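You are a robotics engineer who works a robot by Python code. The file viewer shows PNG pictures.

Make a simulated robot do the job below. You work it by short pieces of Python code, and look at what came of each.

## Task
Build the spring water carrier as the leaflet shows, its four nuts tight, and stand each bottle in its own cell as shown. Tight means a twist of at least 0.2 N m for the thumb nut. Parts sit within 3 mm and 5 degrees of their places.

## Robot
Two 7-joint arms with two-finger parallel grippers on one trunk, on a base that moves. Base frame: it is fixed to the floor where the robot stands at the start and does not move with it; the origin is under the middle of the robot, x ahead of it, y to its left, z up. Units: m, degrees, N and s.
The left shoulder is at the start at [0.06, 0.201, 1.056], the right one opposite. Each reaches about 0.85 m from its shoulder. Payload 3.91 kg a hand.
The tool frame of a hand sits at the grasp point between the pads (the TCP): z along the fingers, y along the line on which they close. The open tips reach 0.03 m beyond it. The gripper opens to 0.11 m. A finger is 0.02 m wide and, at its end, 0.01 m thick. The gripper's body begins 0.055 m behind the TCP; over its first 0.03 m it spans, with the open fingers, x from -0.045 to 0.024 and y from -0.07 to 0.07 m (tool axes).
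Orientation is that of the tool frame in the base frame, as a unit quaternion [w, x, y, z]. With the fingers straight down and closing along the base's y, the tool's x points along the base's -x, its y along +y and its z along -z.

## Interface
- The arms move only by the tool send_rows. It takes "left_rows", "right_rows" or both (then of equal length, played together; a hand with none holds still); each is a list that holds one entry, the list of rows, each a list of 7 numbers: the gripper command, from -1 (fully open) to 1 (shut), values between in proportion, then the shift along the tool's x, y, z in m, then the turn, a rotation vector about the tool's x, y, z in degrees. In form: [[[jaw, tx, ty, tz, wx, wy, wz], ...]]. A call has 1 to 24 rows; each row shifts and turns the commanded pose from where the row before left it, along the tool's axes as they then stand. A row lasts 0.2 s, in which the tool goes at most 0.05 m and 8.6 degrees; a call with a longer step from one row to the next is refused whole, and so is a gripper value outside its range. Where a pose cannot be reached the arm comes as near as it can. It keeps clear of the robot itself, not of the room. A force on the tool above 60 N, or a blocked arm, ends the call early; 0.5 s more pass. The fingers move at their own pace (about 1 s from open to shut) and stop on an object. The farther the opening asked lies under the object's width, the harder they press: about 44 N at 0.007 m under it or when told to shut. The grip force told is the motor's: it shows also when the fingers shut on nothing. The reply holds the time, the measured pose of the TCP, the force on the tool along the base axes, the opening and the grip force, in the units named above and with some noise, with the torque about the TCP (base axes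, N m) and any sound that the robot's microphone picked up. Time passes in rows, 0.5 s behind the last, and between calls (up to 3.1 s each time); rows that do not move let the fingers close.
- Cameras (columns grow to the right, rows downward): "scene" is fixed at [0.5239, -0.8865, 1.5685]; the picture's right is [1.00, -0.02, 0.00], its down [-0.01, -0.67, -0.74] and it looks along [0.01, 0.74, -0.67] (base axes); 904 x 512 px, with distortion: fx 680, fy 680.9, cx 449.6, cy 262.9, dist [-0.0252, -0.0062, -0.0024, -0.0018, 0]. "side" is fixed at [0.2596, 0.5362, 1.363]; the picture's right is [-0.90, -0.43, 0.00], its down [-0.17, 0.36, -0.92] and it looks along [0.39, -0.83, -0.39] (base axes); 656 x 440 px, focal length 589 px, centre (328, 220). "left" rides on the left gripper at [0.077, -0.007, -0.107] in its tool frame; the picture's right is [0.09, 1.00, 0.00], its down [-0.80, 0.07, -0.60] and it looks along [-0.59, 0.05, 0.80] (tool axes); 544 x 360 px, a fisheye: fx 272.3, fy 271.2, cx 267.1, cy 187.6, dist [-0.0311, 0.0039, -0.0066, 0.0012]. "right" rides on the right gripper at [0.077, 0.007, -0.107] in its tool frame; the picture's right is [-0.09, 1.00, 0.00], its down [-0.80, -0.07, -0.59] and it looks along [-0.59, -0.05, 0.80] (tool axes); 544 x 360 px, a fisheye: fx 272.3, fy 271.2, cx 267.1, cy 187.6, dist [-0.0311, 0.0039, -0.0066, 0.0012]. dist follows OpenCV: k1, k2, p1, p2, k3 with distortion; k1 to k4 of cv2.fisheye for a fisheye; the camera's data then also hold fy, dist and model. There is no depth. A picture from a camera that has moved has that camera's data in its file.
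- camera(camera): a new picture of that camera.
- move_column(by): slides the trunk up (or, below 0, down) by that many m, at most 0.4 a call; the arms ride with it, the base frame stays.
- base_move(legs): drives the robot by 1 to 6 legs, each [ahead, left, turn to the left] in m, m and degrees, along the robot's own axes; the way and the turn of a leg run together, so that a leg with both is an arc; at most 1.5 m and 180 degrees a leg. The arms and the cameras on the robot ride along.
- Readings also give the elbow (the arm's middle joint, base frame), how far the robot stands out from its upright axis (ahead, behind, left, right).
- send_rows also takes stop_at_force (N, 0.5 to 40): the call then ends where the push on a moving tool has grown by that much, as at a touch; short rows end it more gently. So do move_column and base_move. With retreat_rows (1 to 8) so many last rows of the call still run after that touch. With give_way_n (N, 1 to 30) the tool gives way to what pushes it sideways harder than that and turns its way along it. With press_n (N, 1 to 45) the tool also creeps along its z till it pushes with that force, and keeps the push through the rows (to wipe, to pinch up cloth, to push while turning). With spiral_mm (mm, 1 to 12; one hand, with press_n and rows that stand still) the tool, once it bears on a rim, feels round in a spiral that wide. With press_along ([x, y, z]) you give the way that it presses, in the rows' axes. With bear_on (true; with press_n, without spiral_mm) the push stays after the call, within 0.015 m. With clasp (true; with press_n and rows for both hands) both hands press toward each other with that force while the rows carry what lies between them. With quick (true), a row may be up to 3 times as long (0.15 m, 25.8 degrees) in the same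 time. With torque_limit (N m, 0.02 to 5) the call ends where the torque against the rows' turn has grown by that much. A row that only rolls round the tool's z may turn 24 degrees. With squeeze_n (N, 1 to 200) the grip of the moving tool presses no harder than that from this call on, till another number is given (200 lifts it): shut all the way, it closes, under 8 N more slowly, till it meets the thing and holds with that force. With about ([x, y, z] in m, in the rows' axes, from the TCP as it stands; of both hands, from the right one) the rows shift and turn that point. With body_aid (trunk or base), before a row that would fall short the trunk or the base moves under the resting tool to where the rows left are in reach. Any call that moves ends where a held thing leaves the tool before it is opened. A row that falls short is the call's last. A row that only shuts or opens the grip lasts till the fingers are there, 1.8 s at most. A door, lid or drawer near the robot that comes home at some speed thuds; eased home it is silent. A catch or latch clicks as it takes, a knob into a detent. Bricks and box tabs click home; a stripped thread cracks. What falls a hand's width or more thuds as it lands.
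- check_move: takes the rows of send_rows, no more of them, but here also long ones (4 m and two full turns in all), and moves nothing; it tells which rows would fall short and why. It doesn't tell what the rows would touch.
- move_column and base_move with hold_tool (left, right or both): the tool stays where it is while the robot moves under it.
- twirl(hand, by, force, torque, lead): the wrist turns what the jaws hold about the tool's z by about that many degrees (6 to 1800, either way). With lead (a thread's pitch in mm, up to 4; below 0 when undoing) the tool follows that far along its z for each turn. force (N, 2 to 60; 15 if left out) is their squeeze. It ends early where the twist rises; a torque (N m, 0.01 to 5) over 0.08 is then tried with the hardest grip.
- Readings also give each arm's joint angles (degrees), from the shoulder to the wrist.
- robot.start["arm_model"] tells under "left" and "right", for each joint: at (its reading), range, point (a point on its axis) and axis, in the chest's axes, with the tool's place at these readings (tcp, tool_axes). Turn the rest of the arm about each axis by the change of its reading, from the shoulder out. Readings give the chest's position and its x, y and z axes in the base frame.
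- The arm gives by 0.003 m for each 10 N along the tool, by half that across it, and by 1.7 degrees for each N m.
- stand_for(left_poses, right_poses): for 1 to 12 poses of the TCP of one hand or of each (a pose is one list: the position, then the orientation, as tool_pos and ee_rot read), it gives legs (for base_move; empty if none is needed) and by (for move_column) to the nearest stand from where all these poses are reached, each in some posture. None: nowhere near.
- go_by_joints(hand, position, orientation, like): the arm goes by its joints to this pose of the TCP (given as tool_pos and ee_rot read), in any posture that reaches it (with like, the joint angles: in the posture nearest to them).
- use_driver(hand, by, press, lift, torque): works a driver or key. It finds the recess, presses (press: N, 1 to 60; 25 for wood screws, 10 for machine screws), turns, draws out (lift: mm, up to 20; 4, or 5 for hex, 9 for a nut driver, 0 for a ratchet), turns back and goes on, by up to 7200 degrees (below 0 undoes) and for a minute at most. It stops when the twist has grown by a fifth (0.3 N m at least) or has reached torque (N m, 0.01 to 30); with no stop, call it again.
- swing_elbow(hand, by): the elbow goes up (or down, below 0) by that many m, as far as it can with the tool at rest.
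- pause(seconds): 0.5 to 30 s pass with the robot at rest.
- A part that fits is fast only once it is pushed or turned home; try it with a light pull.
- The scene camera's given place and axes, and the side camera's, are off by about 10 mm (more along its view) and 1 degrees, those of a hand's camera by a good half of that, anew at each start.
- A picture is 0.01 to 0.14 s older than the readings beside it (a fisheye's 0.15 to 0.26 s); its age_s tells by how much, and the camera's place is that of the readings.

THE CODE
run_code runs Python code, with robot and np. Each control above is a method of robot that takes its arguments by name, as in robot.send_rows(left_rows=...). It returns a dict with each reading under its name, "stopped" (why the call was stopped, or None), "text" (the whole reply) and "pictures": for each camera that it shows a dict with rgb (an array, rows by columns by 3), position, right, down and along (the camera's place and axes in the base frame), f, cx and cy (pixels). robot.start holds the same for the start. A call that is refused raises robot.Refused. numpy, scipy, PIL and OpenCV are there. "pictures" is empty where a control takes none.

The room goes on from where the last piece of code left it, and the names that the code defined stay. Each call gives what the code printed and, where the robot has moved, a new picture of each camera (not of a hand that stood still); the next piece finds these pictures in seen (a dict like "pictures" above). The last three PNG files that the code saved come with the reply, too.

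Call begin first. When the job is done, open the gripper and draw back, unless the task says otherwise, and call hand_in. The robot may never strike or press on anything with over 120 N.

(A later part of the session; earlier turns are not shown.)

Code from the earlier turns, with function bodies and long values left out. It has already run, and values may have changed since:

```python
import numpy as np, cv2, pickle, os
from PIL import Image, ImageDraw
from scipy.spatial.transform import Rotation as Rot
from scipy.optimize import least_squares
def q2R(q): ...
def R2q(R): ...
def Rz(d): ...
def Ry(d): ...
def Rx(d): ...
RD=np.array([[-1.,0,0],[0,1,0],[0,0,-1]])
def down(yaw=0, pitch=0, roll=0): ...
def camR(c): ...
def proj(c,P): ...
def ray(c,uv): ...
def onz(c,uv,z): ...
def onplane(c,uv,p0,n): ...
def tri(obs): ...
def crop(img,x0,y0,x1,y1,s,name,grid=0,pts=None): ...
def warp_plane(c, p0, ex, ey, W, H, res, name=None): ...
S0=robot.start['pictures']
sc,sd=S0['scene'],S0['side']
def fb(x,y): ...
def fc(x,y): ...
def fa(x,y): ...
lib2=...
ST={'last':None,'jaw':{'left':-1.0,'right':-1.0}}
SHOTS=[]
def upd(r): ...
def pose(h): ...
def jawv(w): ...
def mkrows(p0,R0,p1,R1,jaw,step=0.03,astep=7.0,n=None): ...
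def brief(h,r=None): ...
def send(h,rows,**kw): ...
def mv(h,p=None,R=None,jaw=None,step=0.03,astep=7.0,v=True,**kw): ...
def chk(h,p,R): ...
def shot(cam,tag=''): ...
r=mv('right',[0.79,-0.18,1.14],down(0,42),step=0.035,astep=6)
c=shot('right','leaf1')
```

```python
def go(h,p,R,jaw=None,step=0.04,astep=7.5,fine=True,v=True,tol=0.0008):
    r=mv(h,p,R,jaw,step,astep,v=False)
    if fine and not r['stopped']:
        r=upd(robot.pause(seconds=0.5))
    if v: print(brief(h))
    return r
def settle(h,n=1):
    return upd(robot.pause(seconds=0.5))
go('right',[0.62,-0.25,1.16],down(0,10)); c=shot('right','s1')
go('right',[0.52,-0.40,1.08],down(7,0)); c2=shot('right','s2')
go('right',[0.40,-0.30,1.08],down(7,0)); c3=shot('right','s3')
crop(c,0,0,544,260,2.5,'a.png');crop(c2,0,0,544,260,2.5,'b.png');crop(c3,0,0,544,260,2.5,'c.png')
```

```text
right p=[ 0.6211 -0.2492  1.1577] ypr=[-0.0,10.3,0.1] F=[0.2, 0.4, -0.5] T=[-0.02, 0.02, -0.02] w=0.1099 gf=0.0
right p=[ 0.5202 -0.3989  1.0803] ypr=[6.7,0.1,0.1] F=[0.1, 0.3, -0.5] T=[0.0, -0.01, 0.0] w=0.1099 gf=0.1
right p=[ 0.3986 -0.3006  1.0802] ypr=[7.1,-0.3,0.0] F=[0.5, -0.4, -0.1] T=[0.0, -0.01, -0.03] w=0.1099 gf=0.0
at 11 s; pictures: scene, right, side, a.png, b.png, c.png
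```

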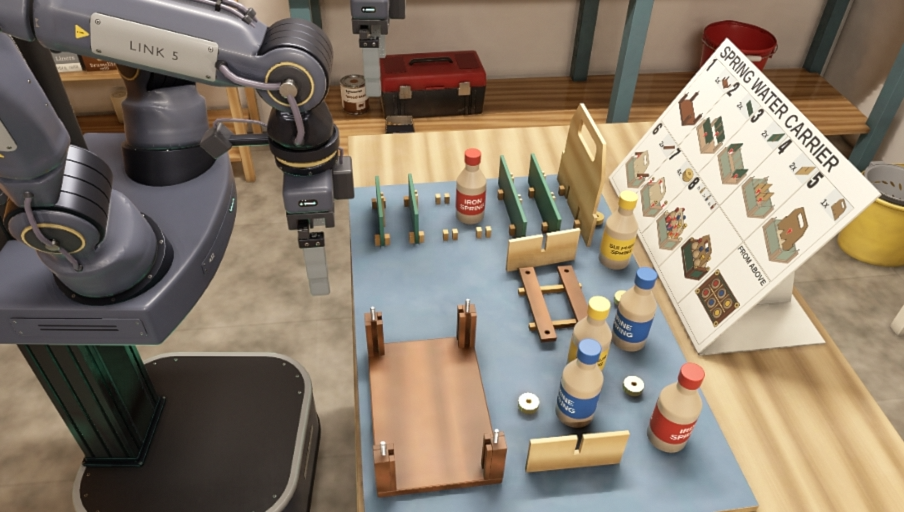

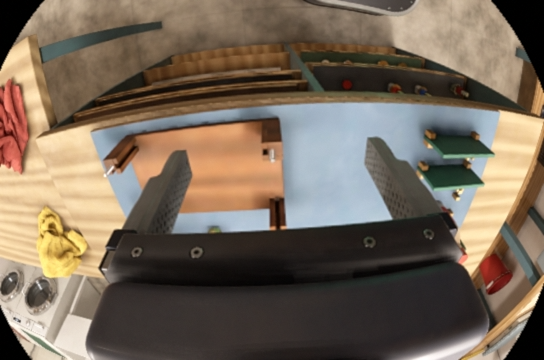

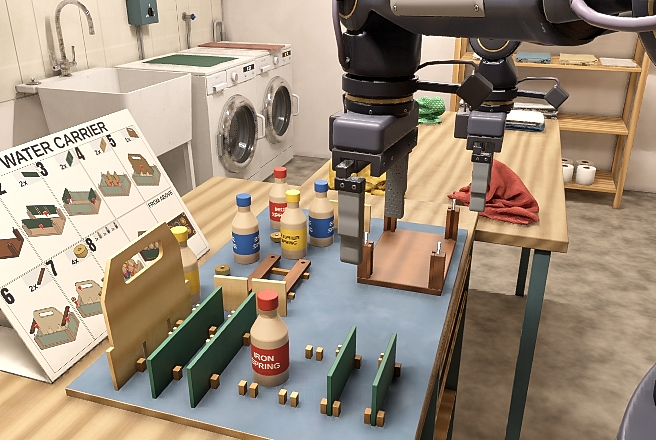

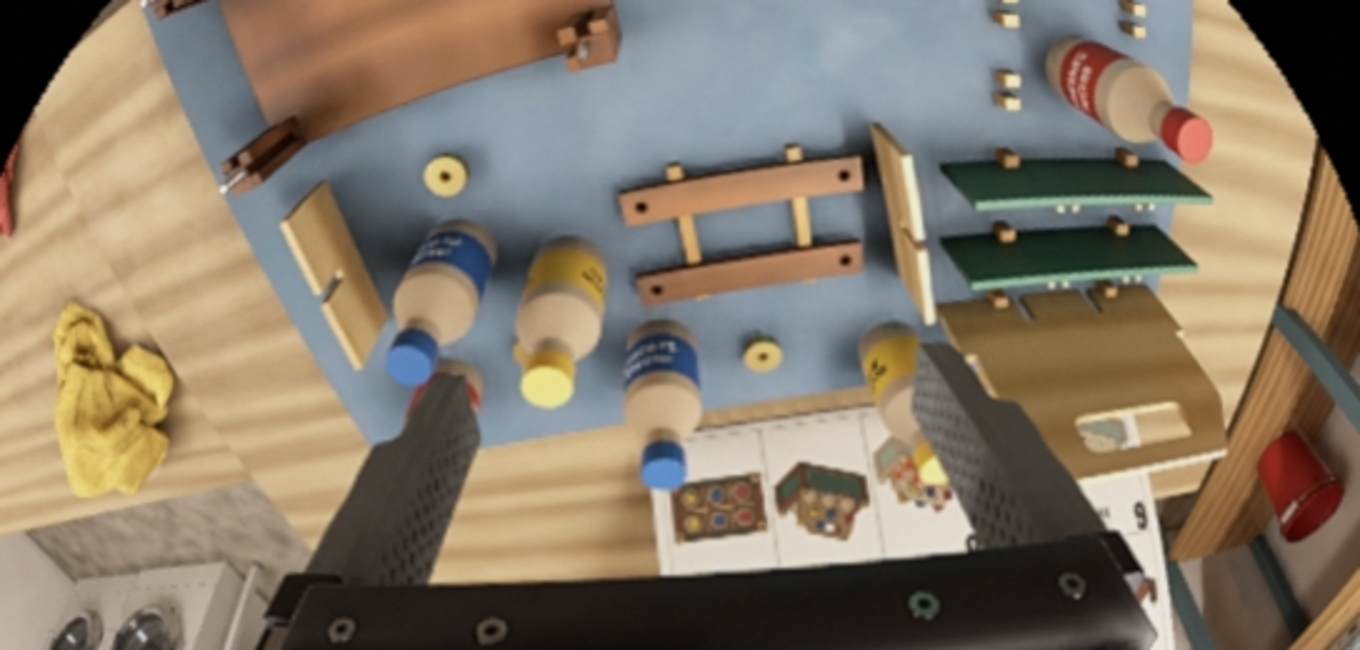

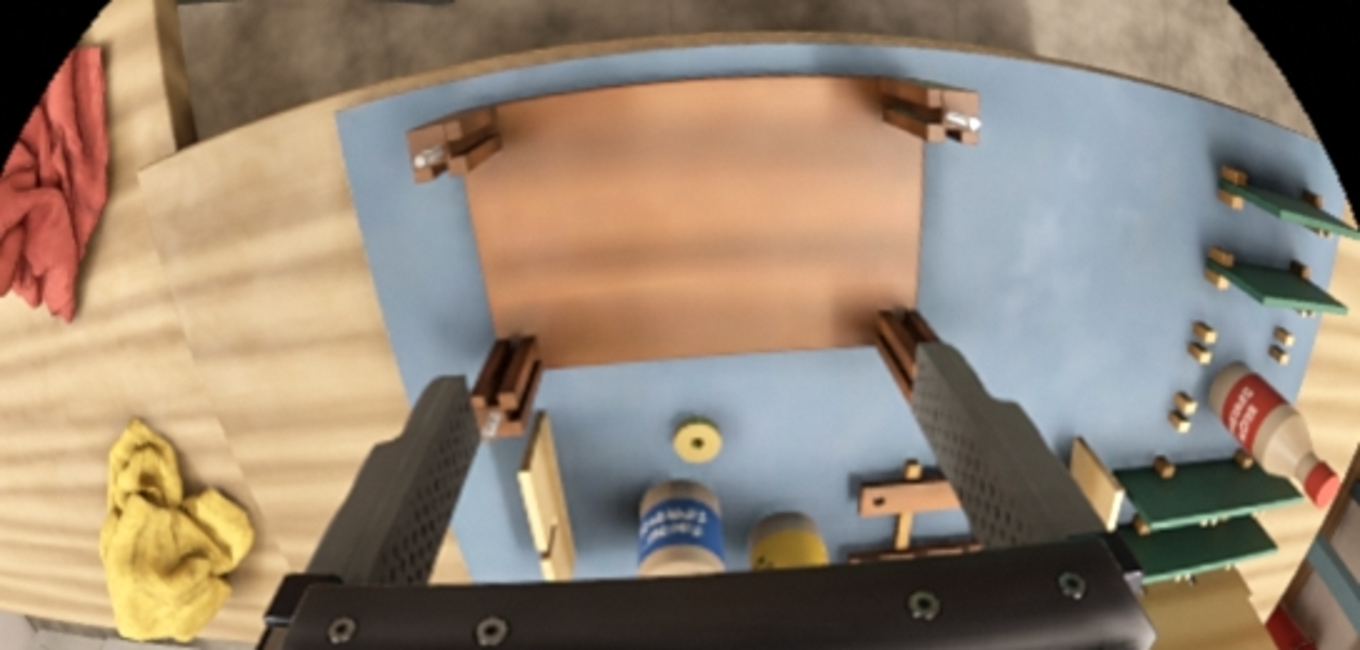

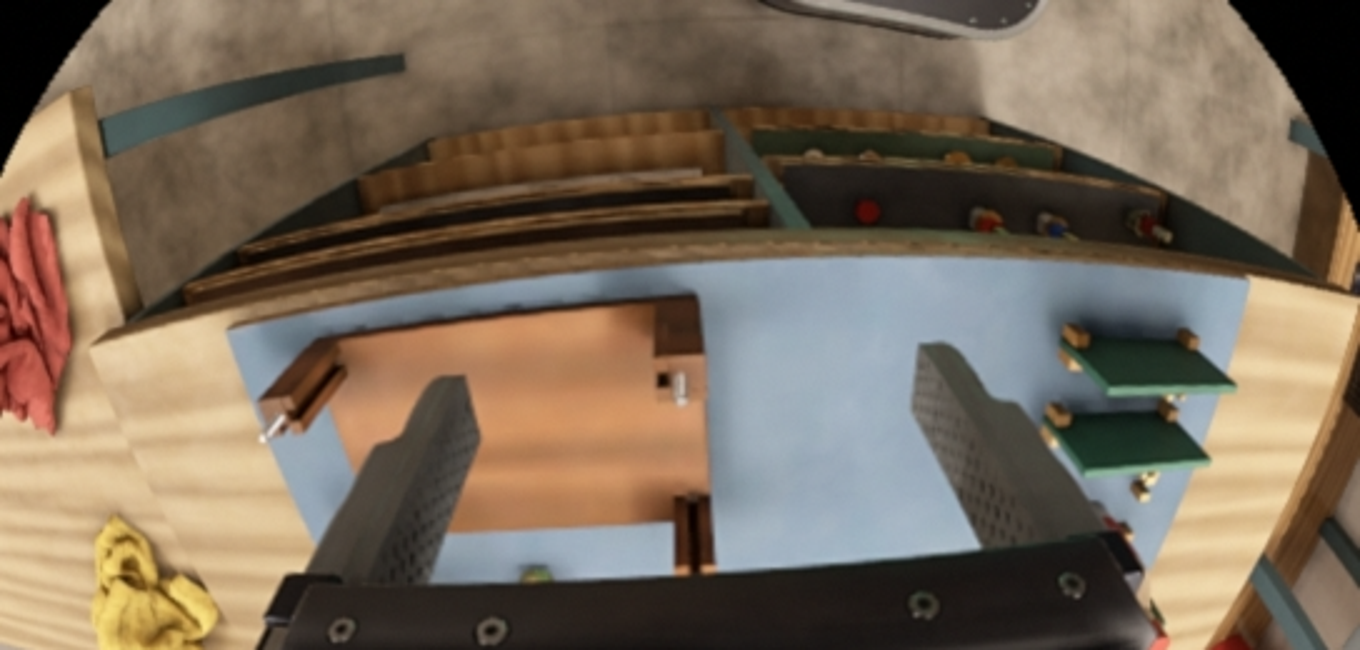

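```python
go('left',[0.36,0.16,1.17],down(0,0))
r=upd(robot.base_move(legs=[[0.0,0,7],[0.055,0,0]]))
print(r['text'])
```

```text
left p=[0.36   0.1597 1.1702] ypr=[0.0,0.1,-0.1] F=[-0.3, 0.4, -0.7] T=[-0.02, 0.0, 0.02] w=0.1099 gf=0.1
time: 14.5
left_tool_pos: [0.3939, 0.2097, 1.17]
left_ee_rot: [0.001, -0.061, 0.998, -0.001]
left_ft_force: [-0.4, -0.6, -0.3]
left_ft_torque: [-0.01, 0.01, -0.01]
left_gripper_width: 0.1099
left_finger_force: 0.0
left_joint angles: [-28.9, 4.2, -2.7, 95.3, -17.7, 89.6, 27.7]
left_elbow: [0.0988, 0.3178, 1.3761]
right_tool_pos: [0.4877, -0.2433, 1.0818]
right_ee_rot: [-0.001, -0.122, 0.992, -0.001]
right_ft_force: [0.9, -0.3, -0.3]
right_ft_torque: [-0.02, 0.02, -0.03]
right_gripper_width: 0.1099
right_finger_force: 0.2
right_joint angles: [-6.2, 6.6, -9.3, 99.5, -19.8, 74.0, -4.7]
right_elbow: [0.1898, -0.2935, 1.3718]
trunk travel left (down, up): [-0.5, 0.09]
robot x, y, heading: [0.0537, 0.0069, 6.9]
stands out: [0.445, 0.287, 0.379, 0.374]
chest position: [0.0565, 0.0064, 1.0553]
chest axes: [[0.9925, 0.1219, -0.001], [-0.1219, 0.9925, 0.0002], [0.0011, -0.0001, 1.0]]
at 14 s; pictures: scene, right, left, side
```

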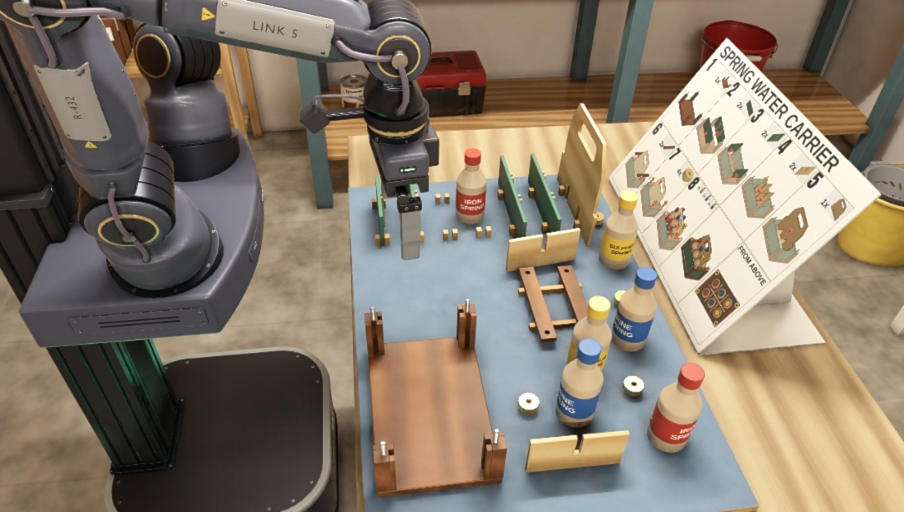

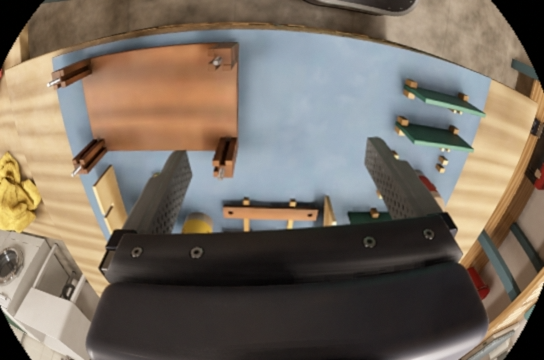

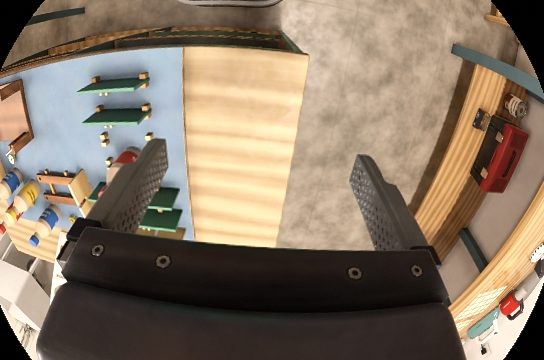

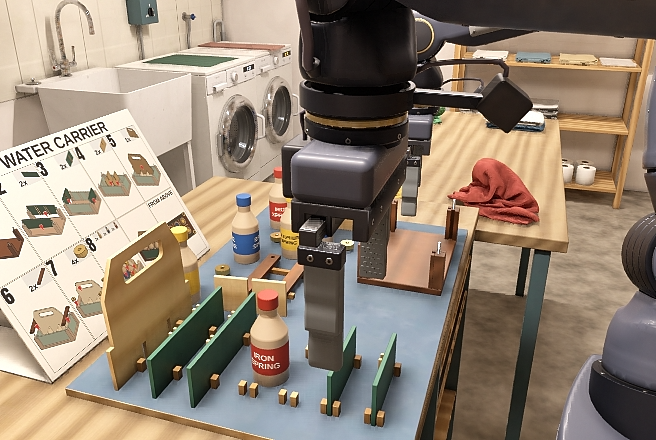

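```python
go('right',[0.60,-0.22,1.14],down(7,10))
BL=np.array([0.8413,0.1253,0.8589]);BR=np.array([0.8876,-0.2865,0.8563]);TR=np.array([1.0372,-0.2711,1.1165])
ex=(BR-BL)/np.linalg.norm(BR-BL); ey=(BR-TR)/np.linalg.norm(BR-TR); TL=BL+(TR-BR)
for i,(p,R) in enumerate([([0.86,-0.20,1.08],down(5,40)),([0.85,-0.07,1.11],down(12,43))]):
    t=chk('right',p,R); print(t)
    if 'every row' in t:
        go('right',p,R,step=0.03); c=shot('right','leaf%d'%(i+2))
        warp_plane(c,TL-0.01*ex-0.01*ey,ex,ey,1450,1080,0.0003,'ab'[i]+'.png')
```

```text
right p=[ 0.6    -0.2199  1.1378] ypr=[6.8,9.8,0.1] F=[0.3, 0.2, 0.3] T=[0.0, -0.01, -0.01] w=0.1099 gf=0.0
every row is in reach
right p=[ 0.8597 -0.2002  1.0805] ypr=[5.3,40.3,-0.1] F=[0.0, 0.1, -0.7] T=[-0.07, 0.03, -0.02] w=0.1099 gf=0.0
every row is in reach
right p=[ 0.8495 -0.068   1.1117] ypr=[11.8,42.7,0.2] F=[0.0, -0.5, 0.6] T=[0.03, -0.01, 0.01] w=0.1099 gf=0.0
at 22 s; pictures: scene, right, side, a.png, b.png
```

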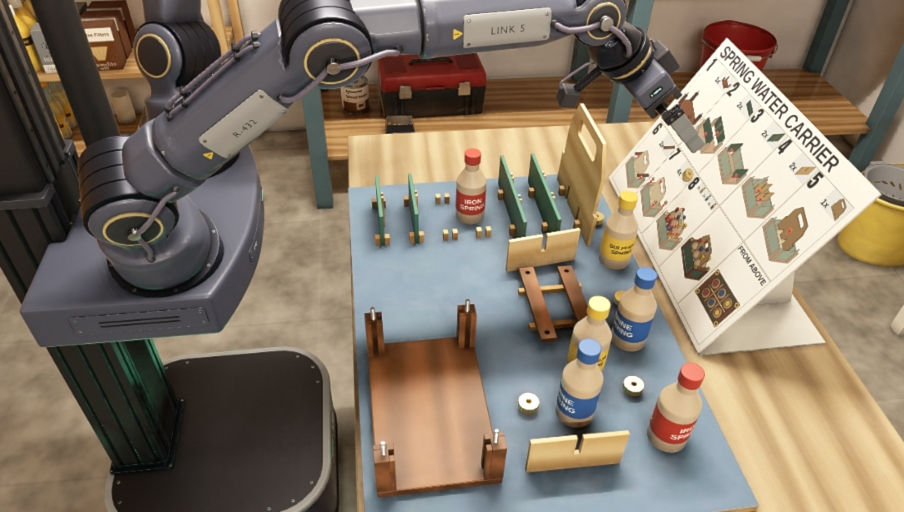

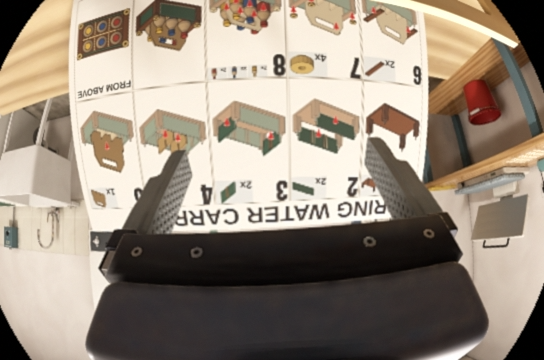

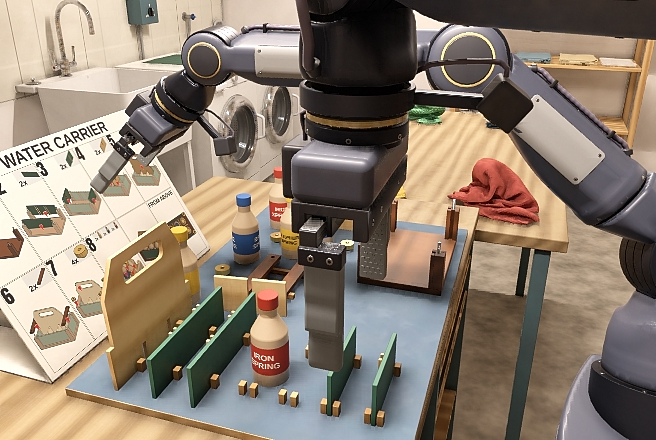

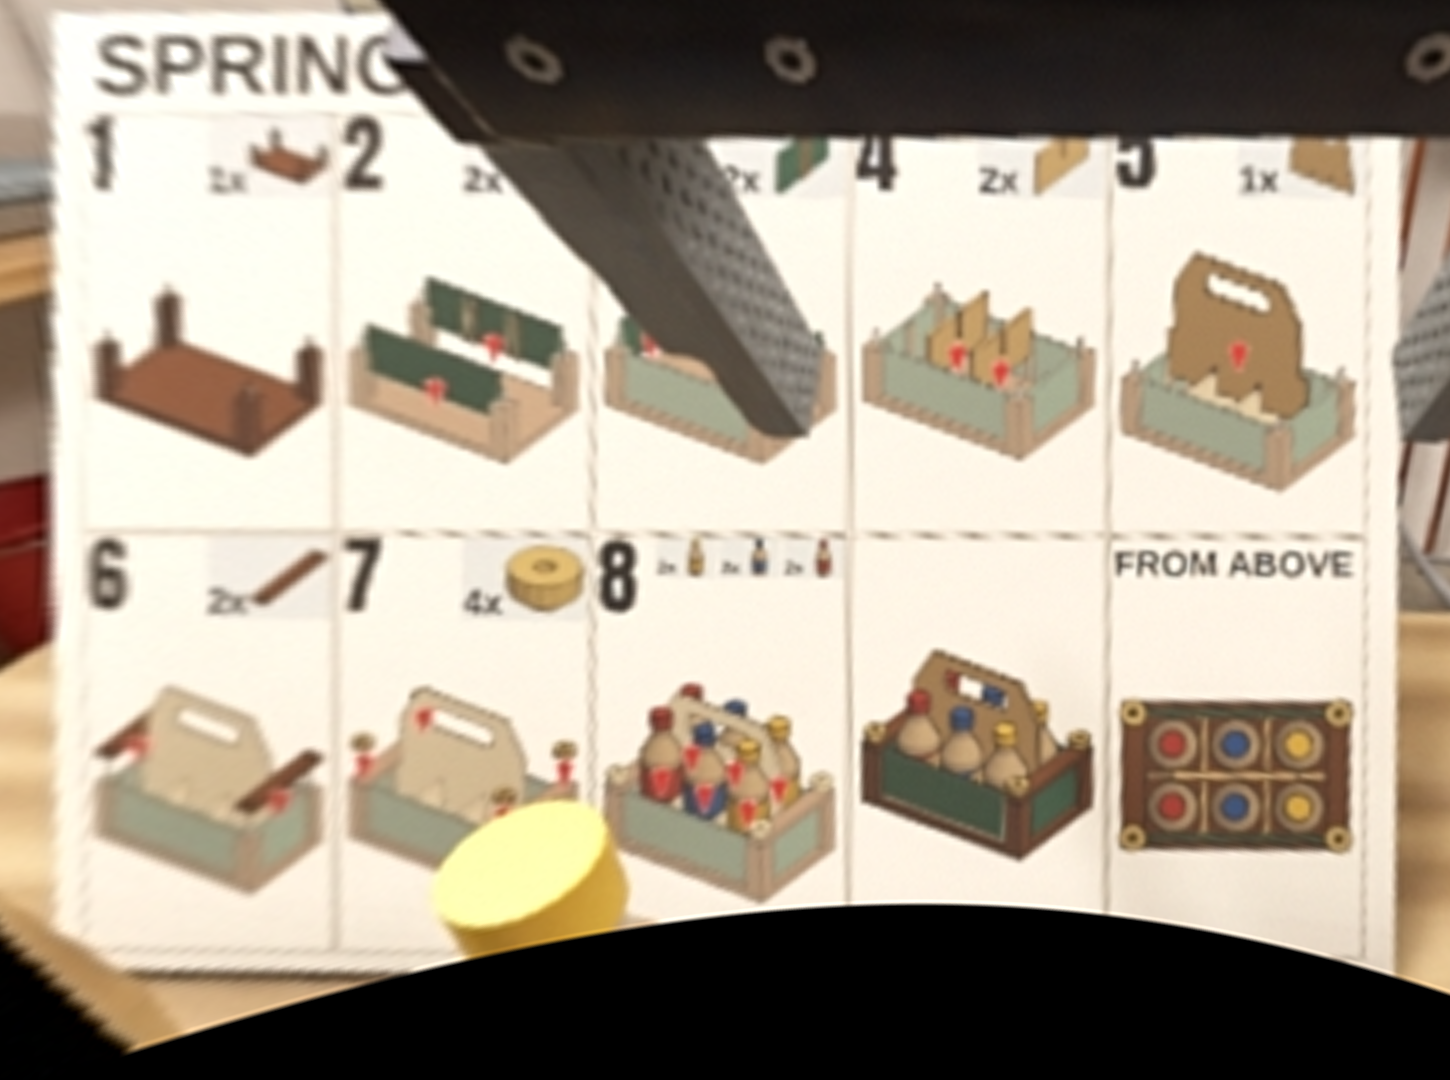

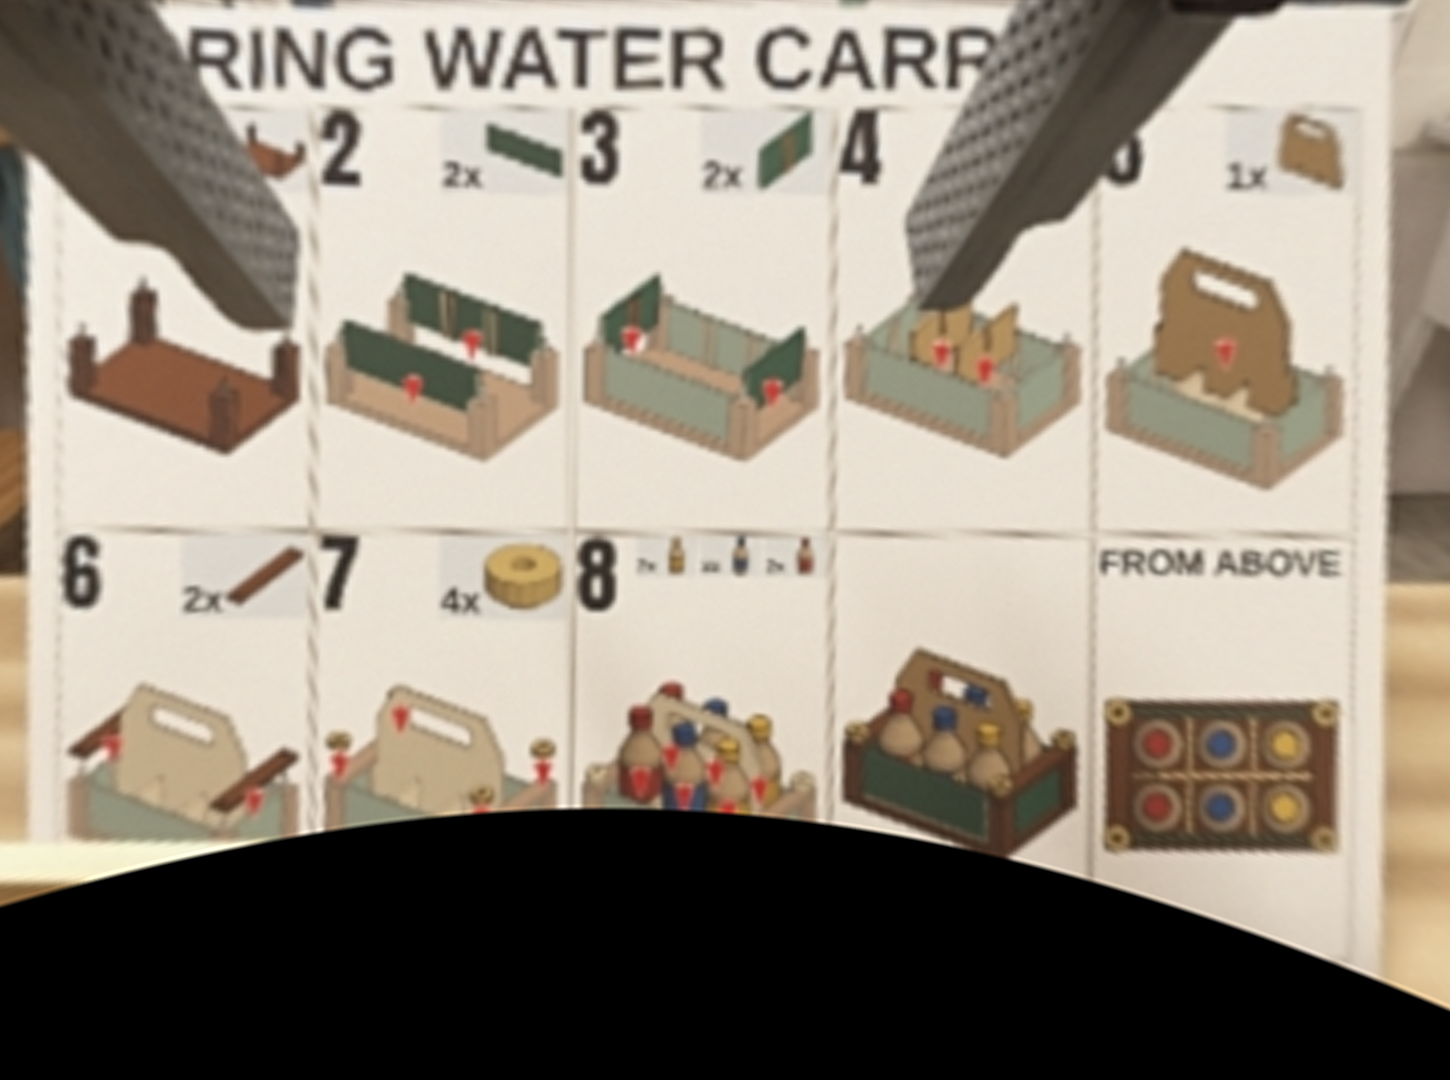

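```python
CAMT={'right':np.array([0.077,0.007,-0.107]),'left':np.array([0.077,-0.007,-0.107])}
def lookpose(h,T,yaw,pitch,dist,ang=20,roll=0):
    R=down(yaw,pitch,roll); d=R@np.array([-np.sin(np.radians(ang)),0,np.cos(np.radians(ang))])
    return np.asarray(T)-dist*d-R@CAMT[h],R
def still(h,tag,n=3):
    # mean pose over a few readings, then a picture
    ps=[];qs=[]
    for i in range(n):
        r=upd(robot.pause(seconds=0.5)); ps.append(r[h+'_tool_pos']); qs.append(q2R(r[h+'_ee_rot']))
    c=shot(h,tag); c['tps']=np.array(ps); return c
go('right',[0.62,-0.22,1.14],down(7,15))
T=[0.66,-0.25,0.87]
plan=[(7,0,0.33,0),(7,20,0.36,0),(50,5,0.33,0),(95,0,0.33,0),(95,15,0.36,0),(130,0,0.34,0),(50,-8,0.34,10),(-30,0,0.33,0),(-80,0,0.33,0),(-80,15,0.36,0),(-110,0,0.34,0),(-40,10,0.35,-12)]
CAL=[]
for y,p,d,ro in plan:
    P_,R_=lookpose('right',T,y,p,d,roll=ro)
    t=chk('right',P_,R_)
    if 'every row' not in t: print(y,p,t); continue
    go('right',P_,R_); c=still('right','cal'); CAL.append(c)
    print('   ',c['tps'].std(0), c['tR'].T@(c['position']-c['tp']))
ims=[c['rgb'][:250] for c in CAL]
while len(ims)%3: ims.append(ims[0]*0)
Image.fromarray(np.vstack([np.hstack(ims[i:i+3]) for i in range(0,len(ims),3)])).save('a.png')
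```

```text
right p=[ 0.6193 -0.2235  1.1389] ypr=[7.4,15.2,0.1] F=[0.1, -0.5, -0.3] T=[0.0, -0.03, 0.03] w=0.1099 gf=0.0
right p=[ 0.6261 -0.2592  1.0727] ypr=[7.0,-0.4,-0.1] F=[-0.2, 0.4, -0.2] T=[-0.01, 0.01, -0.01] w=0.1099 gf=0.0
    [0. 0. 0.] [ 0.0805  0.0064 -0.1062]
right p=[ 0.5404 -0.2716  1.0715] ypr=[6.9,20.2,-0.1] F=[-0.1, -0.3, 0.0] T=[-0.03, -0.01, 0.03] w=0.1099 gf=0.1
    [0. 0. 0.] [ 0.0799  0.0085 -0.1057]
right p=[ 0.6306 -0.2951  1.0703] ypr=[49.9,5.5,-0.2] F=[0.9, 0.2, 0.1] T=[0.0, 0.02, -0.02] w=0.1099 gf=0.1
    [0. 0. 0.] [ 0.0778  0.0082 -0.1065]
right p=[ 0.6699 -0.2856  1.0718] ypr=[95.1,-0.2,0.2] F=[0.2, -0.3, -0.1] T=[0.03, -0.03, 0.01] w=0.1099 gf=0.1
    [0. 0. 0.] [ 0.0774  0.0047 -0.1062]
right p=[ 0.6764 -0.3539  1.0801] ypr=[95.1,14.7,0.1] F=[0.6, 0.5, -0.8] T=[0.0, -0.03, 0.02] w=0.1099 gf=0.0
    [0. 0. 0.] [ 0.0768  0.0074 -0.1061]
right p=[ 0.6911 -0.2745  1.0837] ypr=[129.8,0.2,-0.1] F=[0.5, 0.1, 1.2] T=[-0.01, 0.04, 0.02] w=0.1099 gf=0.3
    [0. 0. 0.] [ 0.0769  0.0077 -0.1054]
right p=[ 0.686  -0.2887  1.0808] ypr=[50.4,-8.2,10.1] F=[0.2, -0.3, 0.3] T=[0.01, 0.01, -0.03] w=0.1099 gf=0.0
    [0. 0. 0.] [ 0.076   0.0075 -0.1084]
right p=[ 0.6251 -0.2349  1.0735] ypr=[-30.1,0.2,0.2] F=[0.9, 0.1, 0.1] T=[0.01, 0.01, 0.05] w=0.1099 gf=0.0
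    [0. 0. 0.] [ 0.0784  0.0067 -0.107 ]
right p=[ 0.6477 -0.216   1.0741] ypr=[-80.0,-0.1,-0.2] F=[0.4, 0.7, 0.9] T=[0.02, 0.0, -0.03] w=0.1099 gf=0.1
    [0. 0. 0.] [ 0.0783  0.0067 -0.1068]
right p=[ 0.6359 -0.1494  1.0813] ypr=[-80.1,14.9,0.4] F=[-0.7, -0.6, 0.4] T=[0.0, 0.04, 0.01] w=0.1099 gf=0.1
    [0. 0. 0.] [ 0.0783  0.0075 -0.1062]
right p=[ 0.6665 -0.2101  1.081 ] ypr=[-110.1,0.3,-0.0] F=[0.4, -0.5, 0.4] T=[-0.03, 0.0, 0.02] w=0.1099 gf=0.0
    [0. 0. 0.] [ 0.0791  0.0065 -0.1074]
right p=[ 0.6224 -0.1699  1.0789] ypr=[-40.0,10.0,-11.8] F=[-0.5, 0.2, -0.2] T=[-0.01, -0.01, -0.01] w=0.1099 gf=0.0
    [0. 0. 0.] [ 0.0786  0.0088 -0.1066]
at 71 s; pictures: scene, right, side, a.png
```

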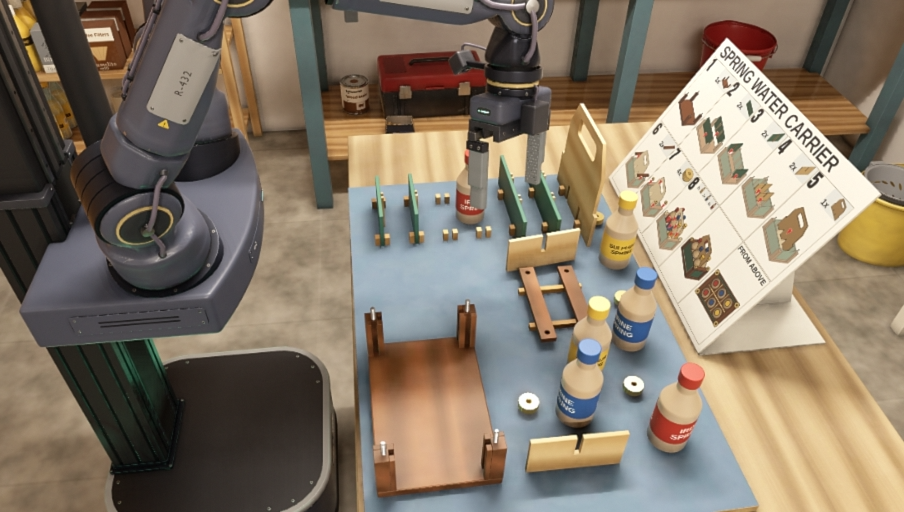

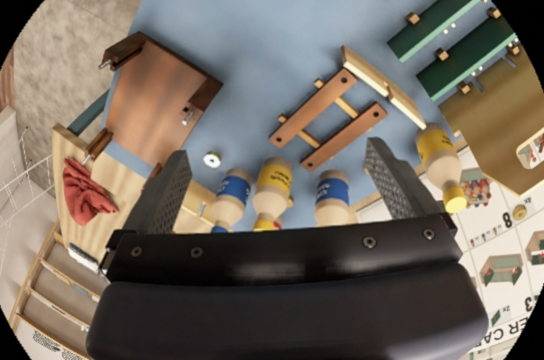

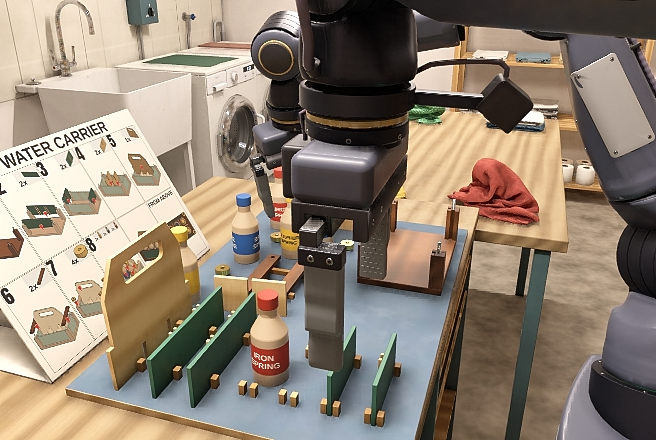

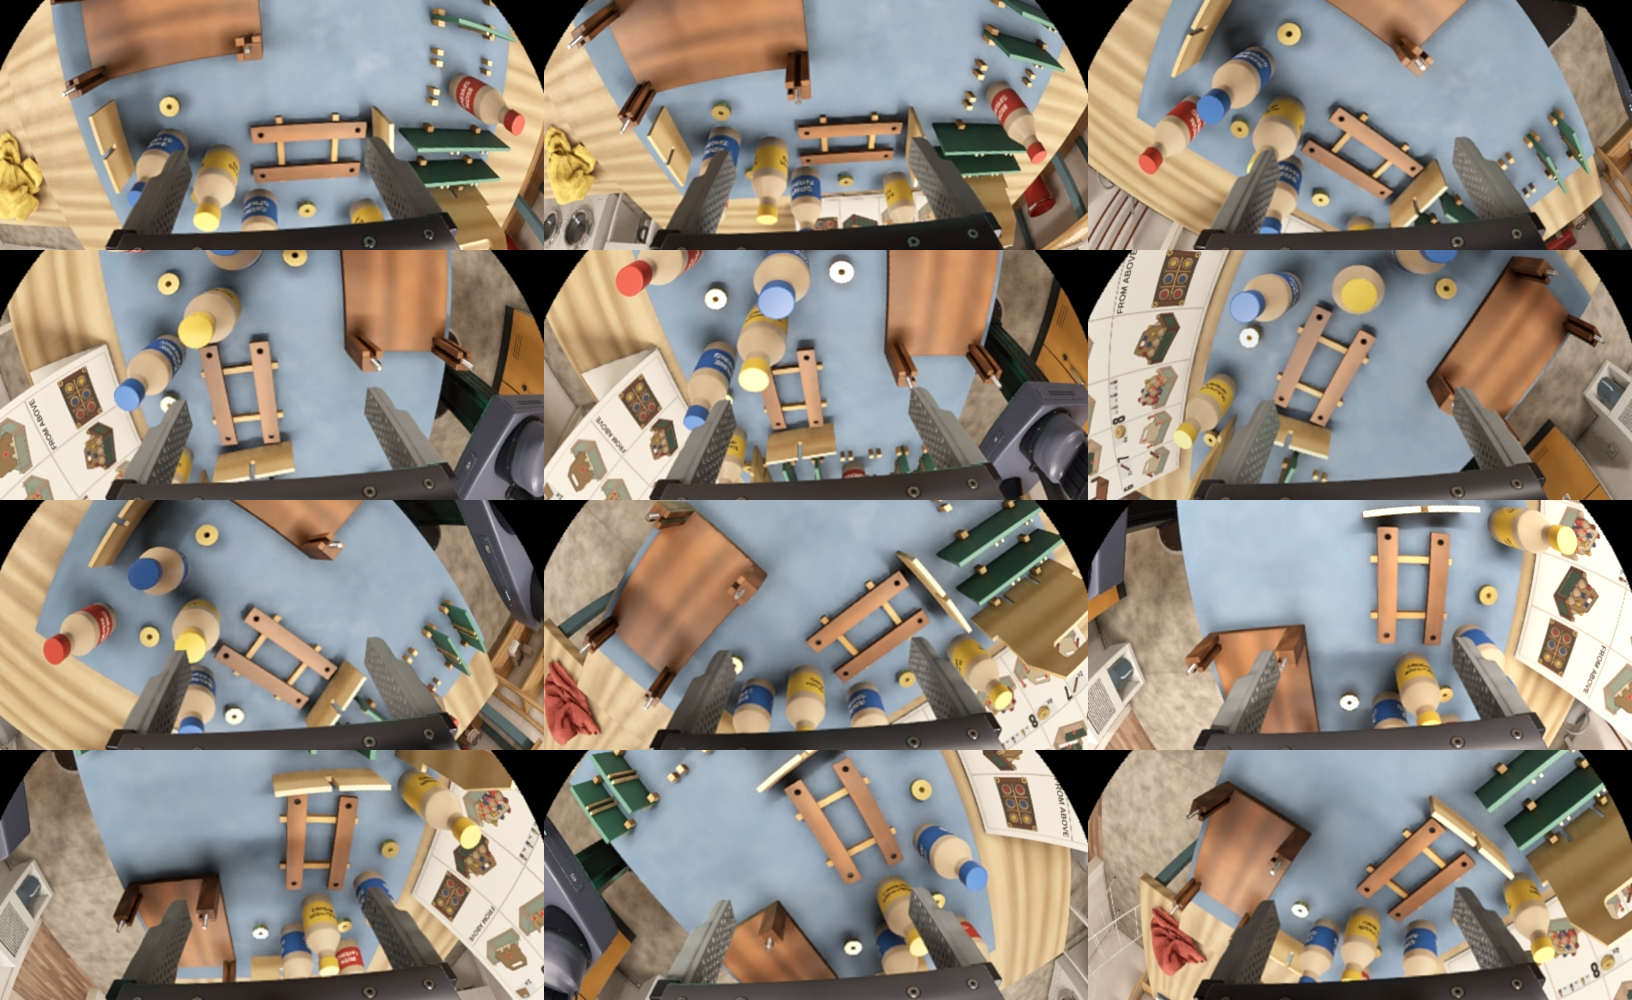

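```python
for c in SHOTS:
    if c['cam']=='right':
        M=c['tR'].T@camR(c).T
        if 'M0' not in globals(): M0=M
        print(c['tag'],c['tp'],c['tR'].T@(c['position']-c['tp']), 'world diff',c['position']-c['tp']-c['tR']@CAMT['right'], Rot.from_matrix(M0.T@M).as_rotvec(degrees=True))
c=CAL[0]
init={'b1a':(265,133),'b1b':(356,129),'b2a':(267,174),'b2b':(351,170),'n1':(169,106),'n2':(307,209)}
PT={k:onz(c,uv,0.875) for k,uv in init.items()}
PT['n3']=onz(CAL[3],(168,34),0.875)
print(PT)
def darkblob(c,uv,rad=7,r2=4.5):
    g=c['rgb'].astype(np.float32)[...,0]
    s=cv2.GaussianBlur(g,(0,0),1.5)-cv2.GaussianBlur(g,(0,0),3.5)
    u,v=int(round(uv[0])),int(round(uv[1]))
    if u<rad+6 or v<rad+6 or u>538-rad or v>235: return None
    w=s[v-rad:v+rad+1,u-rad:u+rad+1]; j,i=np.unravel_index(w.argmin(),w.shape); u0,v0=u-rad+i,v-rad+j
    a,b,d=s[v0,u0-1:u0+2]; du=0.5*(a-d)/(a-2*b+d); a,b,d=s[v0-1:v0+2,u0]; dv=0.5*(a-d)/(a-2*b+d)
    return np.array([u0+du,v0+dv]),s[v0,u0]
tiles=[];OBS=[]
for ci,c in enumerate(CAL):
    row=[]
    for k,p in PT.items():
        uv=proj(c,p)[0]; d=darkblob(c,uv)
        if d is None: row.append(np.zeros((120,120,3),np.uint8)); continue
        OBS.append((ci,k,d[0],d[1]))
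        pad=np.pad(c['rgb'],((20,20),(20,20),(0,0))); u,v=np.round(d[0]).astype(int)+20
        row.append(np.array(crop(pad,u-12,v-12,u+12,v+12,5,None,pts=d[0]+20)))
    tiles.append(np.vstack(row))
Image.fromarray(np.hstack(tiles)).save('a.png')
```

```text
leaf1 [ 0.7873 -0.1806  1.1418] [ 0.078   0.0065 -0.1057] world diff [ 0.0002 -0.0005 -0.0016] [0. 0. 0.]
s1 [ 0.6211 -0.2492  1.1577] [ 0.0787  0.0078 -0.1065] world diff [-0.0016  0.0008 -0.0008] [ 0.1021 -0.0057 -0.1062]
s2 [ 0.5202 -0.3989  1.0803] [ 0.0783  0.0086 -0.1071] world diff [-0.0015  0.0014  0.0001] [ 0.0584 -0.2193 -0.0675]
s3 [ 0.3986 -0.3006  1.0802] [ 0.0774  0.0066 -0.1059] world diff [-0.0004 -0.0005 -0.0011] [-0.0415 -0.0805 -0.1251]
leaf2 [ 0.8597 -0.2002  1.0805] [ 0.0777  0.0081 -0.1066] world diff [-0.0004  0.0011 -0.0007] [ 0.1005 -0.0547 -0.1276]
leaf3 [ 0.8495 -0.068   1.1117] [ 0.0784  0.0084 -0.1072] world diff [-0.0014  0.0012 -0.0008] [-0.1027 -0.1237 -0.0988]
cal [ 0.6261 -0.2592  1.0727] [ 0.0805  0.0064 -0.1062] world diff [-0.0034 -0.001  -0.0008] [-0.1852 -0.1309 -0.0289]
cal [ 0.5405 -0.2716  1.0715] [ 0.0799  0.0085 -0.1057] world diff [-0.0024  0.0012 -0.0023] [ 0.0974  0.008  -0.1559]
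cal [ 0.6306 -0.2951  1.0703] [ 0.0778  0.0082 -0.1065] world diff [-0.0014  0.0002 -0.0006] [ 0.2216 -0.0098 -0.1799]
cal [ 0.6698 -0.2857  1.0718] [ 0.0774  0.0047 -0.1062] world diff [ 0.0023 -0.0002 -0.0008] [ 0.1318 -0.0747 -0.0575]
cal [ 0.6764 -0.3538  1.0802] [ 0.0768  0.0074 -0.1061] world diff [-0.0004  0.0004 -0.0008] [ 0.0148 -0.0258 -0.246 ]
cal [ 0.6911 -0.2745  1.0837] [ 0.0769  0.0077 -0.1054] world diff [-0.0006 -0.0004 -0.0016] [ 0.0751  0.012  -0.1811]
cal [ 0.6861 -0.2887  1.0809] [ 0.076   0.0075 -0.1084] world diff [0.0006 0.0011 0.0013] [-0.0435  0.0623 -0.0426]
cal [ 0.6252 -0.235   1.0735] [ 0.0784  0.0067 -0.107 ] world diff [-0.0013  0.0005  0.    ] [ 0.0821 -0.027  -0.1611]
cal [ 0.6476 -0.216   1.0741] [ 0.0783  0.0067 -0.1068] world diff [-0.0005  0.0013 -0.0002] [ 0.0851 -0.029  -0.1102]
cal [ 0.6359 -0.1495  1.0814] [ 0.0783  0.0075 -0.1062] world diff [ 0.0003  0.0011 -0.0011] [-0.1108 -0.0642  0.0057]
cal [ 0.6665 -0.2101  1.0811] [ 0.0791  0.0065 -0.1074] world diff [0.0002 0.0022 0.0003] [ 0.0543 -0.0645 -0.2143]
cal [ 0.6224 -0.1698  1.0789] [ 0.0786  0.0088 -0.1066] world diff [-0.      0.0022 -0.001 ] [ 0.0092 -0.2185 -0.1597]
{'b1a': array([ 0.6871, -0.2612,  0.875 ]), 'b1b': array([ 0.6748, -0.1471,  0.875 ]), 'b2a': array([ 0.7477, -0.2568,  0.875 ]), 'b2b': array([ 0.7366, -0.1419,  0.875 ]), 'n1': array([ 0.6503, -0.3795,  0.875 ]), 'n2': array([ 0.8083, -0.1953,  0.875 ]), 'n3': array([ 0.7813, -0.353 ,  0.875 ])}
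at 71 s; pictures: a.png
```

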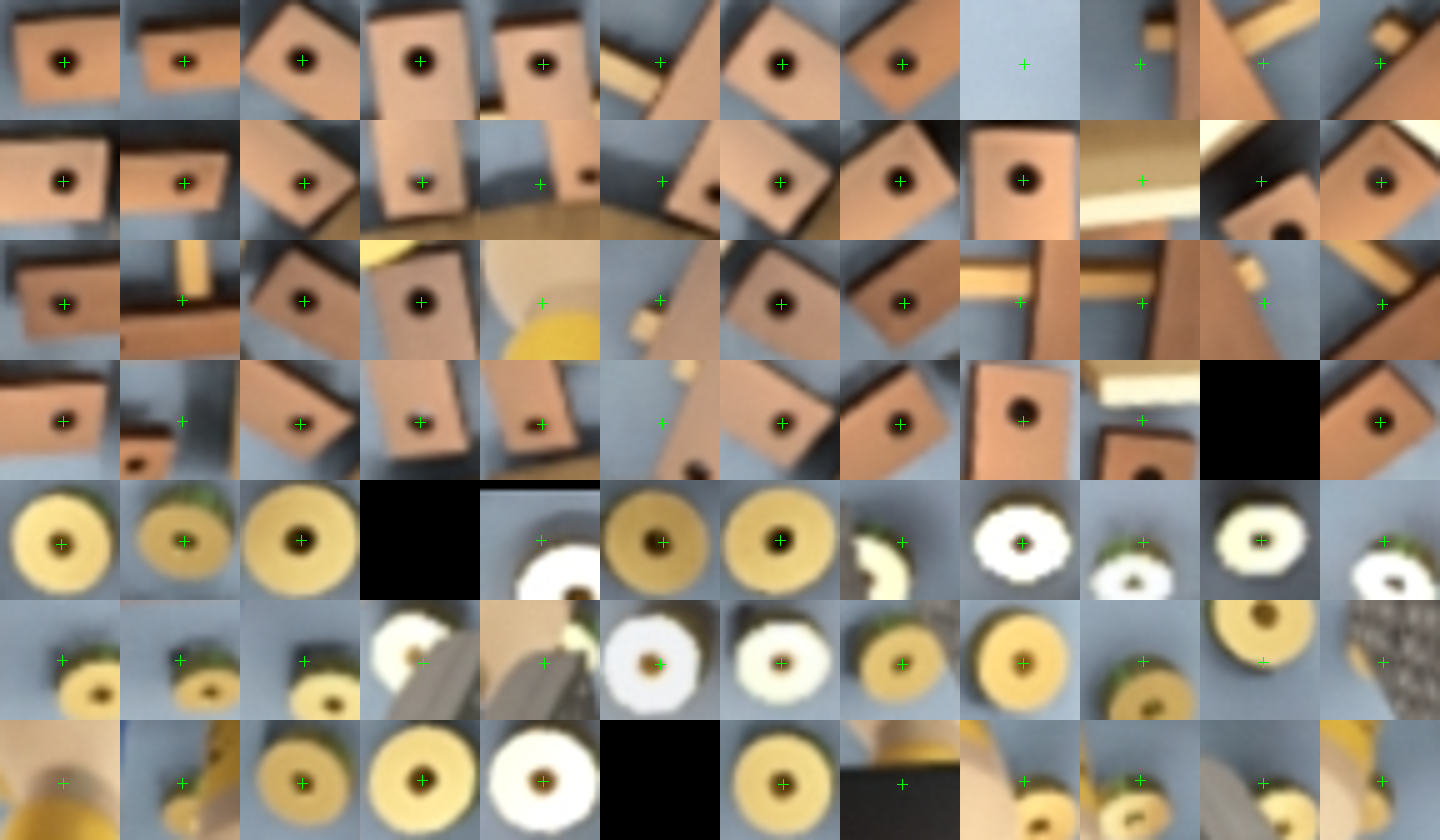

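```python
good={'b1a':[0,1,2,3,4,6,7],'b1b':[0,1,2,6,7,8,11],'b2a':[0,2,3,6,7],'b2b':[0,2,6,7,11],'n1':[0,1,2,6,8,10],'n2':[6,7,8],'n3':[2,3,4,6]}
obs=[(ci,k,uv) for ci,k,uv,s in OBS if ci in good[k]]
def nomM(h):
    s=1 if h=='right' else -1
    Ms=[c['tR'].T@camR(c).T for c in SHOTS if c['cam']==h]
    return Rot.from_matrix(np.array(Ms)).mean().as_matrix()
NOM={'right':nomM('right')}
def withmount(c,x,mode='tool'):
    h=c['cam']; d=dict(c); dR=Rot.from_rotvec(x[3:6]).as_matrix()
    if mode=='tool':
        Rc=c['tR']@NOM[h]@dR; pos=c['tp']+c['tR']@(CAMT[h]+x[:3])
    else:
        U,_,Vt=np.linalg.svd(camR(c).T); R0=U@Vt
        Rc=R0@dR; pos=c['position']+R0@NOM[h].T@x[:3]
    d['position']=pos; d['right'],d['down'],d['along']=Rc.T
    return d
def ba(cams,obs,PT,mode,x0=None,ff=False):
    ks=sorted({k for _,k,_ in obs}); 
    def res(x):
        cs={}
        out=[]
        for ci,k,uv in obs:
            if ci not in cs:
                cs[ci]=withmount(cams[ci],x[:6],mode)
                if ff: cs[ci]['f']*=1+x[6]; cs[ci]['fy']*=1+x[6]
            i=ks.index(k); out.append(proj(cs[ci],x[7+3*i:10+3*i])[0]-uv)
        return np.concatenate(out+[[x[6]*1e-3]])
    x=np.concatenate([np.zeros(7)]+[PT[k] for k in ks])
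    s=least_squares(res,x,loss='soft_l1',f_scale=0.5,x_scale=0.001)
    r=res(s.x)[:-1].reshape(-1,2)
    return s.x[:7],{k:s.x[7+3*i:10+3*i] for i,k in enumerate(ks)},r
for mode in('tool','cam'):
    x,P_,r=ba(CAL,obs,PT,mode); print(mode,x[:3],np.degrees(x[3:6]),np.sqrt((r**2).mean()))
    ob2=[]
    for ci,c in enumerate(CAL):
        cc=withmount(c,x,mode)
        for k,p in P_.items():
            uv=proj(cc,p)[0]; d=darkblob(c,uv,rad=3)
            if d is not None and d[1]<-12 and np.linalg.norm(d[0]-uv)<2.8: ob2.append((ci,k,d[0]))
    for ff in (False,True):
        x,P2,r=ba(CAL,ob2,P_,mode,ff=ff); print('  ',len(ob2),x[:3],np.degrees(x[3:6]),x[6],np.sqrt((r**2).mean()))
    for k in P2: print('    ',k,P2[k])
    for ci in range(12): print('     ',ci,np.mean([rr for (a,_,_),rr in zip(ob2,r) if a==ci],0).round(2),np.std([rr for (a,_,_),rr in zip(ob2,r) if a==ci],0).round(2))
```

```text
tool [ 0.0265 -0.0086 -0.0721] [ 0.3467  0.6842 -1.1469] 0.5197524983230831
   71 [ 0.0088 -0.0113 -0.0202] [ 0.3274  1.239  -0.775 ] 2.02051913244326e-16 0.5661655366677276
   71 [ 0.0074 -0.0114 -0.0182] [ 0.3176  1.2434 -0.8058] -0.005951899134364934 0.5666614782583234
     b1a [ 0.6851 -0.2721  0.8904]
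     b1b [ 0.668  -0.1491  0.8903]
     b2a [ 0.746  -0.267   0.8904]
     b2b [ 0.729  -0.144   0.8901]
     n1 [ 0.6494 -0.3887  0.8874]
     n2 [ 0.8092 -0.196   0.8868]
     n3 [ 0.7902 -0.3597  0.8883]
      0 [-0.59 -0.06] [0.08 0.11]
      1 [ 0.15 -0.38] [0.07 0.14]
      2 [ 0.02 -0.71] [0.09 0.18]
      3 [-0.24 -0.24] [0.19 0.2 ]
      4 [-0.61  0.4 ] [0.08 0.29]
      5 [ 0.33 -0.08] [0.26 0.14]
      6 [1.07 1.32] [0.19 0.25]
      7 [ 0.02 -0.33] [0.33 0.11]
      8 [-0.41  0.33] [0.28 0.12]
      9 [0.64 0.61] [0.19 0.15]
      10 [-0.22 -0.47] [0.21 0.2 ]
      11 [0.29 0.44] [0.13 0.24]
cam [-0.0018 -0.0031  0.0076] [ 0.4326 -0.4717  0.4972] 0.5095991345938453
   72 [-0.0007 -0.0063  0.0055] [ 0.254   0.2996 -0.218 ] 3.1855430717477674e-16 0.5270854421932405
   72 [-0.0002 -0.0063  0.0048] [ 0.2606  0.3093 -0.2181] 0.002314812867622458 0.5270854492657125
     b1a [ 0.6826 -0.2705  0.8867]
     b1b [ 0.6688 -0.1557  0.8862]
     b2a [ 0.7395 -0.2668  0.8863]
     b2b [ 0.7255 -0.152   0.8863]
     n1 [ 0.6473 -0.3782  0.8836]
     n2 [ 0.7987 -0.2016  0.8839]
     n3 [ 0.7798 -0.353   0.8841]
      0 [0.69 0.6 ] [0.12 0.11]
      1 [-0.39  0.52] [0.12 0.19]
      2 [-0.57 -0.04] [0.13 0.15]
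      3 [1.41 0.12] [0.6  0.29]
      4 [-0.39 -0.32] [0.14 0.17]
      5 [-0.37 -0.1 ] [0.34 0.19]
      6 [ 0.43 -0.53] [0.24 0.12]
      7 [ 0.21 -0.25] [0.3  0.42]
      8 [-0.37  0.32] [0.11 0.1 ]
      9 [-0.09 -0.66] [0.11 0.13]
      10 [0.04 0.09] [0.28 0.2 ]
      11 [0.39 0.03] [0.08 0.07]
at 71 s; pictures: none, as the robot has not moved
```

```python
for i in range(4):
    r=upd(robot.pause(seconds=2)); c=shot('right','rep'); print(r['time'],r['right_tool_pos'],r['right_ee_rot'],c['position'],c['along'],r['chest position'],r['right_joint angles'],darkblob(c,(276,141))[0])
print(seen['right']['position'],CAL[-1]['position'])
def fk(h,r):
    m=robot.start['arm_model'][h]; q=np.array(r[h+'_joint angles'])-m['at']; R=np.eye(3); t=np.zeros(3)
    for a,p,ax in zip(q,m['point'],m['axis']):
        ax=np.array(ax)/np.linalg.norm(ax); Ri=Rot.from_rotvec(ax*a,degrees=True).as_matrix(); p=np.array(p)
        t=t+R@(p-Ri@p); R=R@Ri
    C=np.array(r['chest axes']).T
    return np.array(r['chest position'])+C@(R@np.array(m['tcp'])+t), C@R@np.array(m['tool_axes']).T
p,R=fk('right',r); print(p, p+R@CAMT['right'])
```

```text
73.2 [0.6224, -0.1698, 1.0789] [0.046, 0.347, 0.928, -0.125] [ 0.569  -0.0855  1.1664] [ 0.4102 -0.6279 -0.6614] [0.0565, 0.0068, 1.0552] [-25.3, 36.8, -26.6, 69.1, -19.9, 81.8, 55.0] [278.6361 139.2109]
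75.2 [0.6224, -0.1698, 1.0789] [0.046, 0.347, 0.928, -0.125] [ 0.569  -0.0855  1.1664] [ 0.4102 -0.6279 -0.6615] [0.0565, 0.0068, 1.0552] [-25.3, 36.8, -26.6, 69.1, -19.9, 81.8, 55.0] [278.631  139.2115]
77.2 [0.6224, -0.1698, 1.0789] [0.046, 0.347, 0.928, -0.125] [ 0.569  -0.0855  1.1664] [ 0.4102 -0.6279 -0.6615] [0.0565, 0.0068, 1.0552] [-25.3, 36.8, -26.6, 69.1, -19.9, 81.8, 55.0] [278.6386 139.2058]
79.2 [0.6224, -0.1698, 1.0789] [0.046, 0.347, 0.928, -0.125] [ 0.569  -0.0855  1.1664] [ 0.4102 -0.6279 -0.6615] [0.0565, 0.0068, 1.0552] [-25.3, 36.8, -26.6, 69.1, -19.9, 81.8, 55.0] [278.6242 139.1976]
[ 0.569  -0.0855  1.1664] [ 0.569  -0.0855  1.1664]
[ 0.6214 -0.1694  1.0788] [ 0.568  -0.0869  1.167 ]
at 79 s; pictures: scene, side
```

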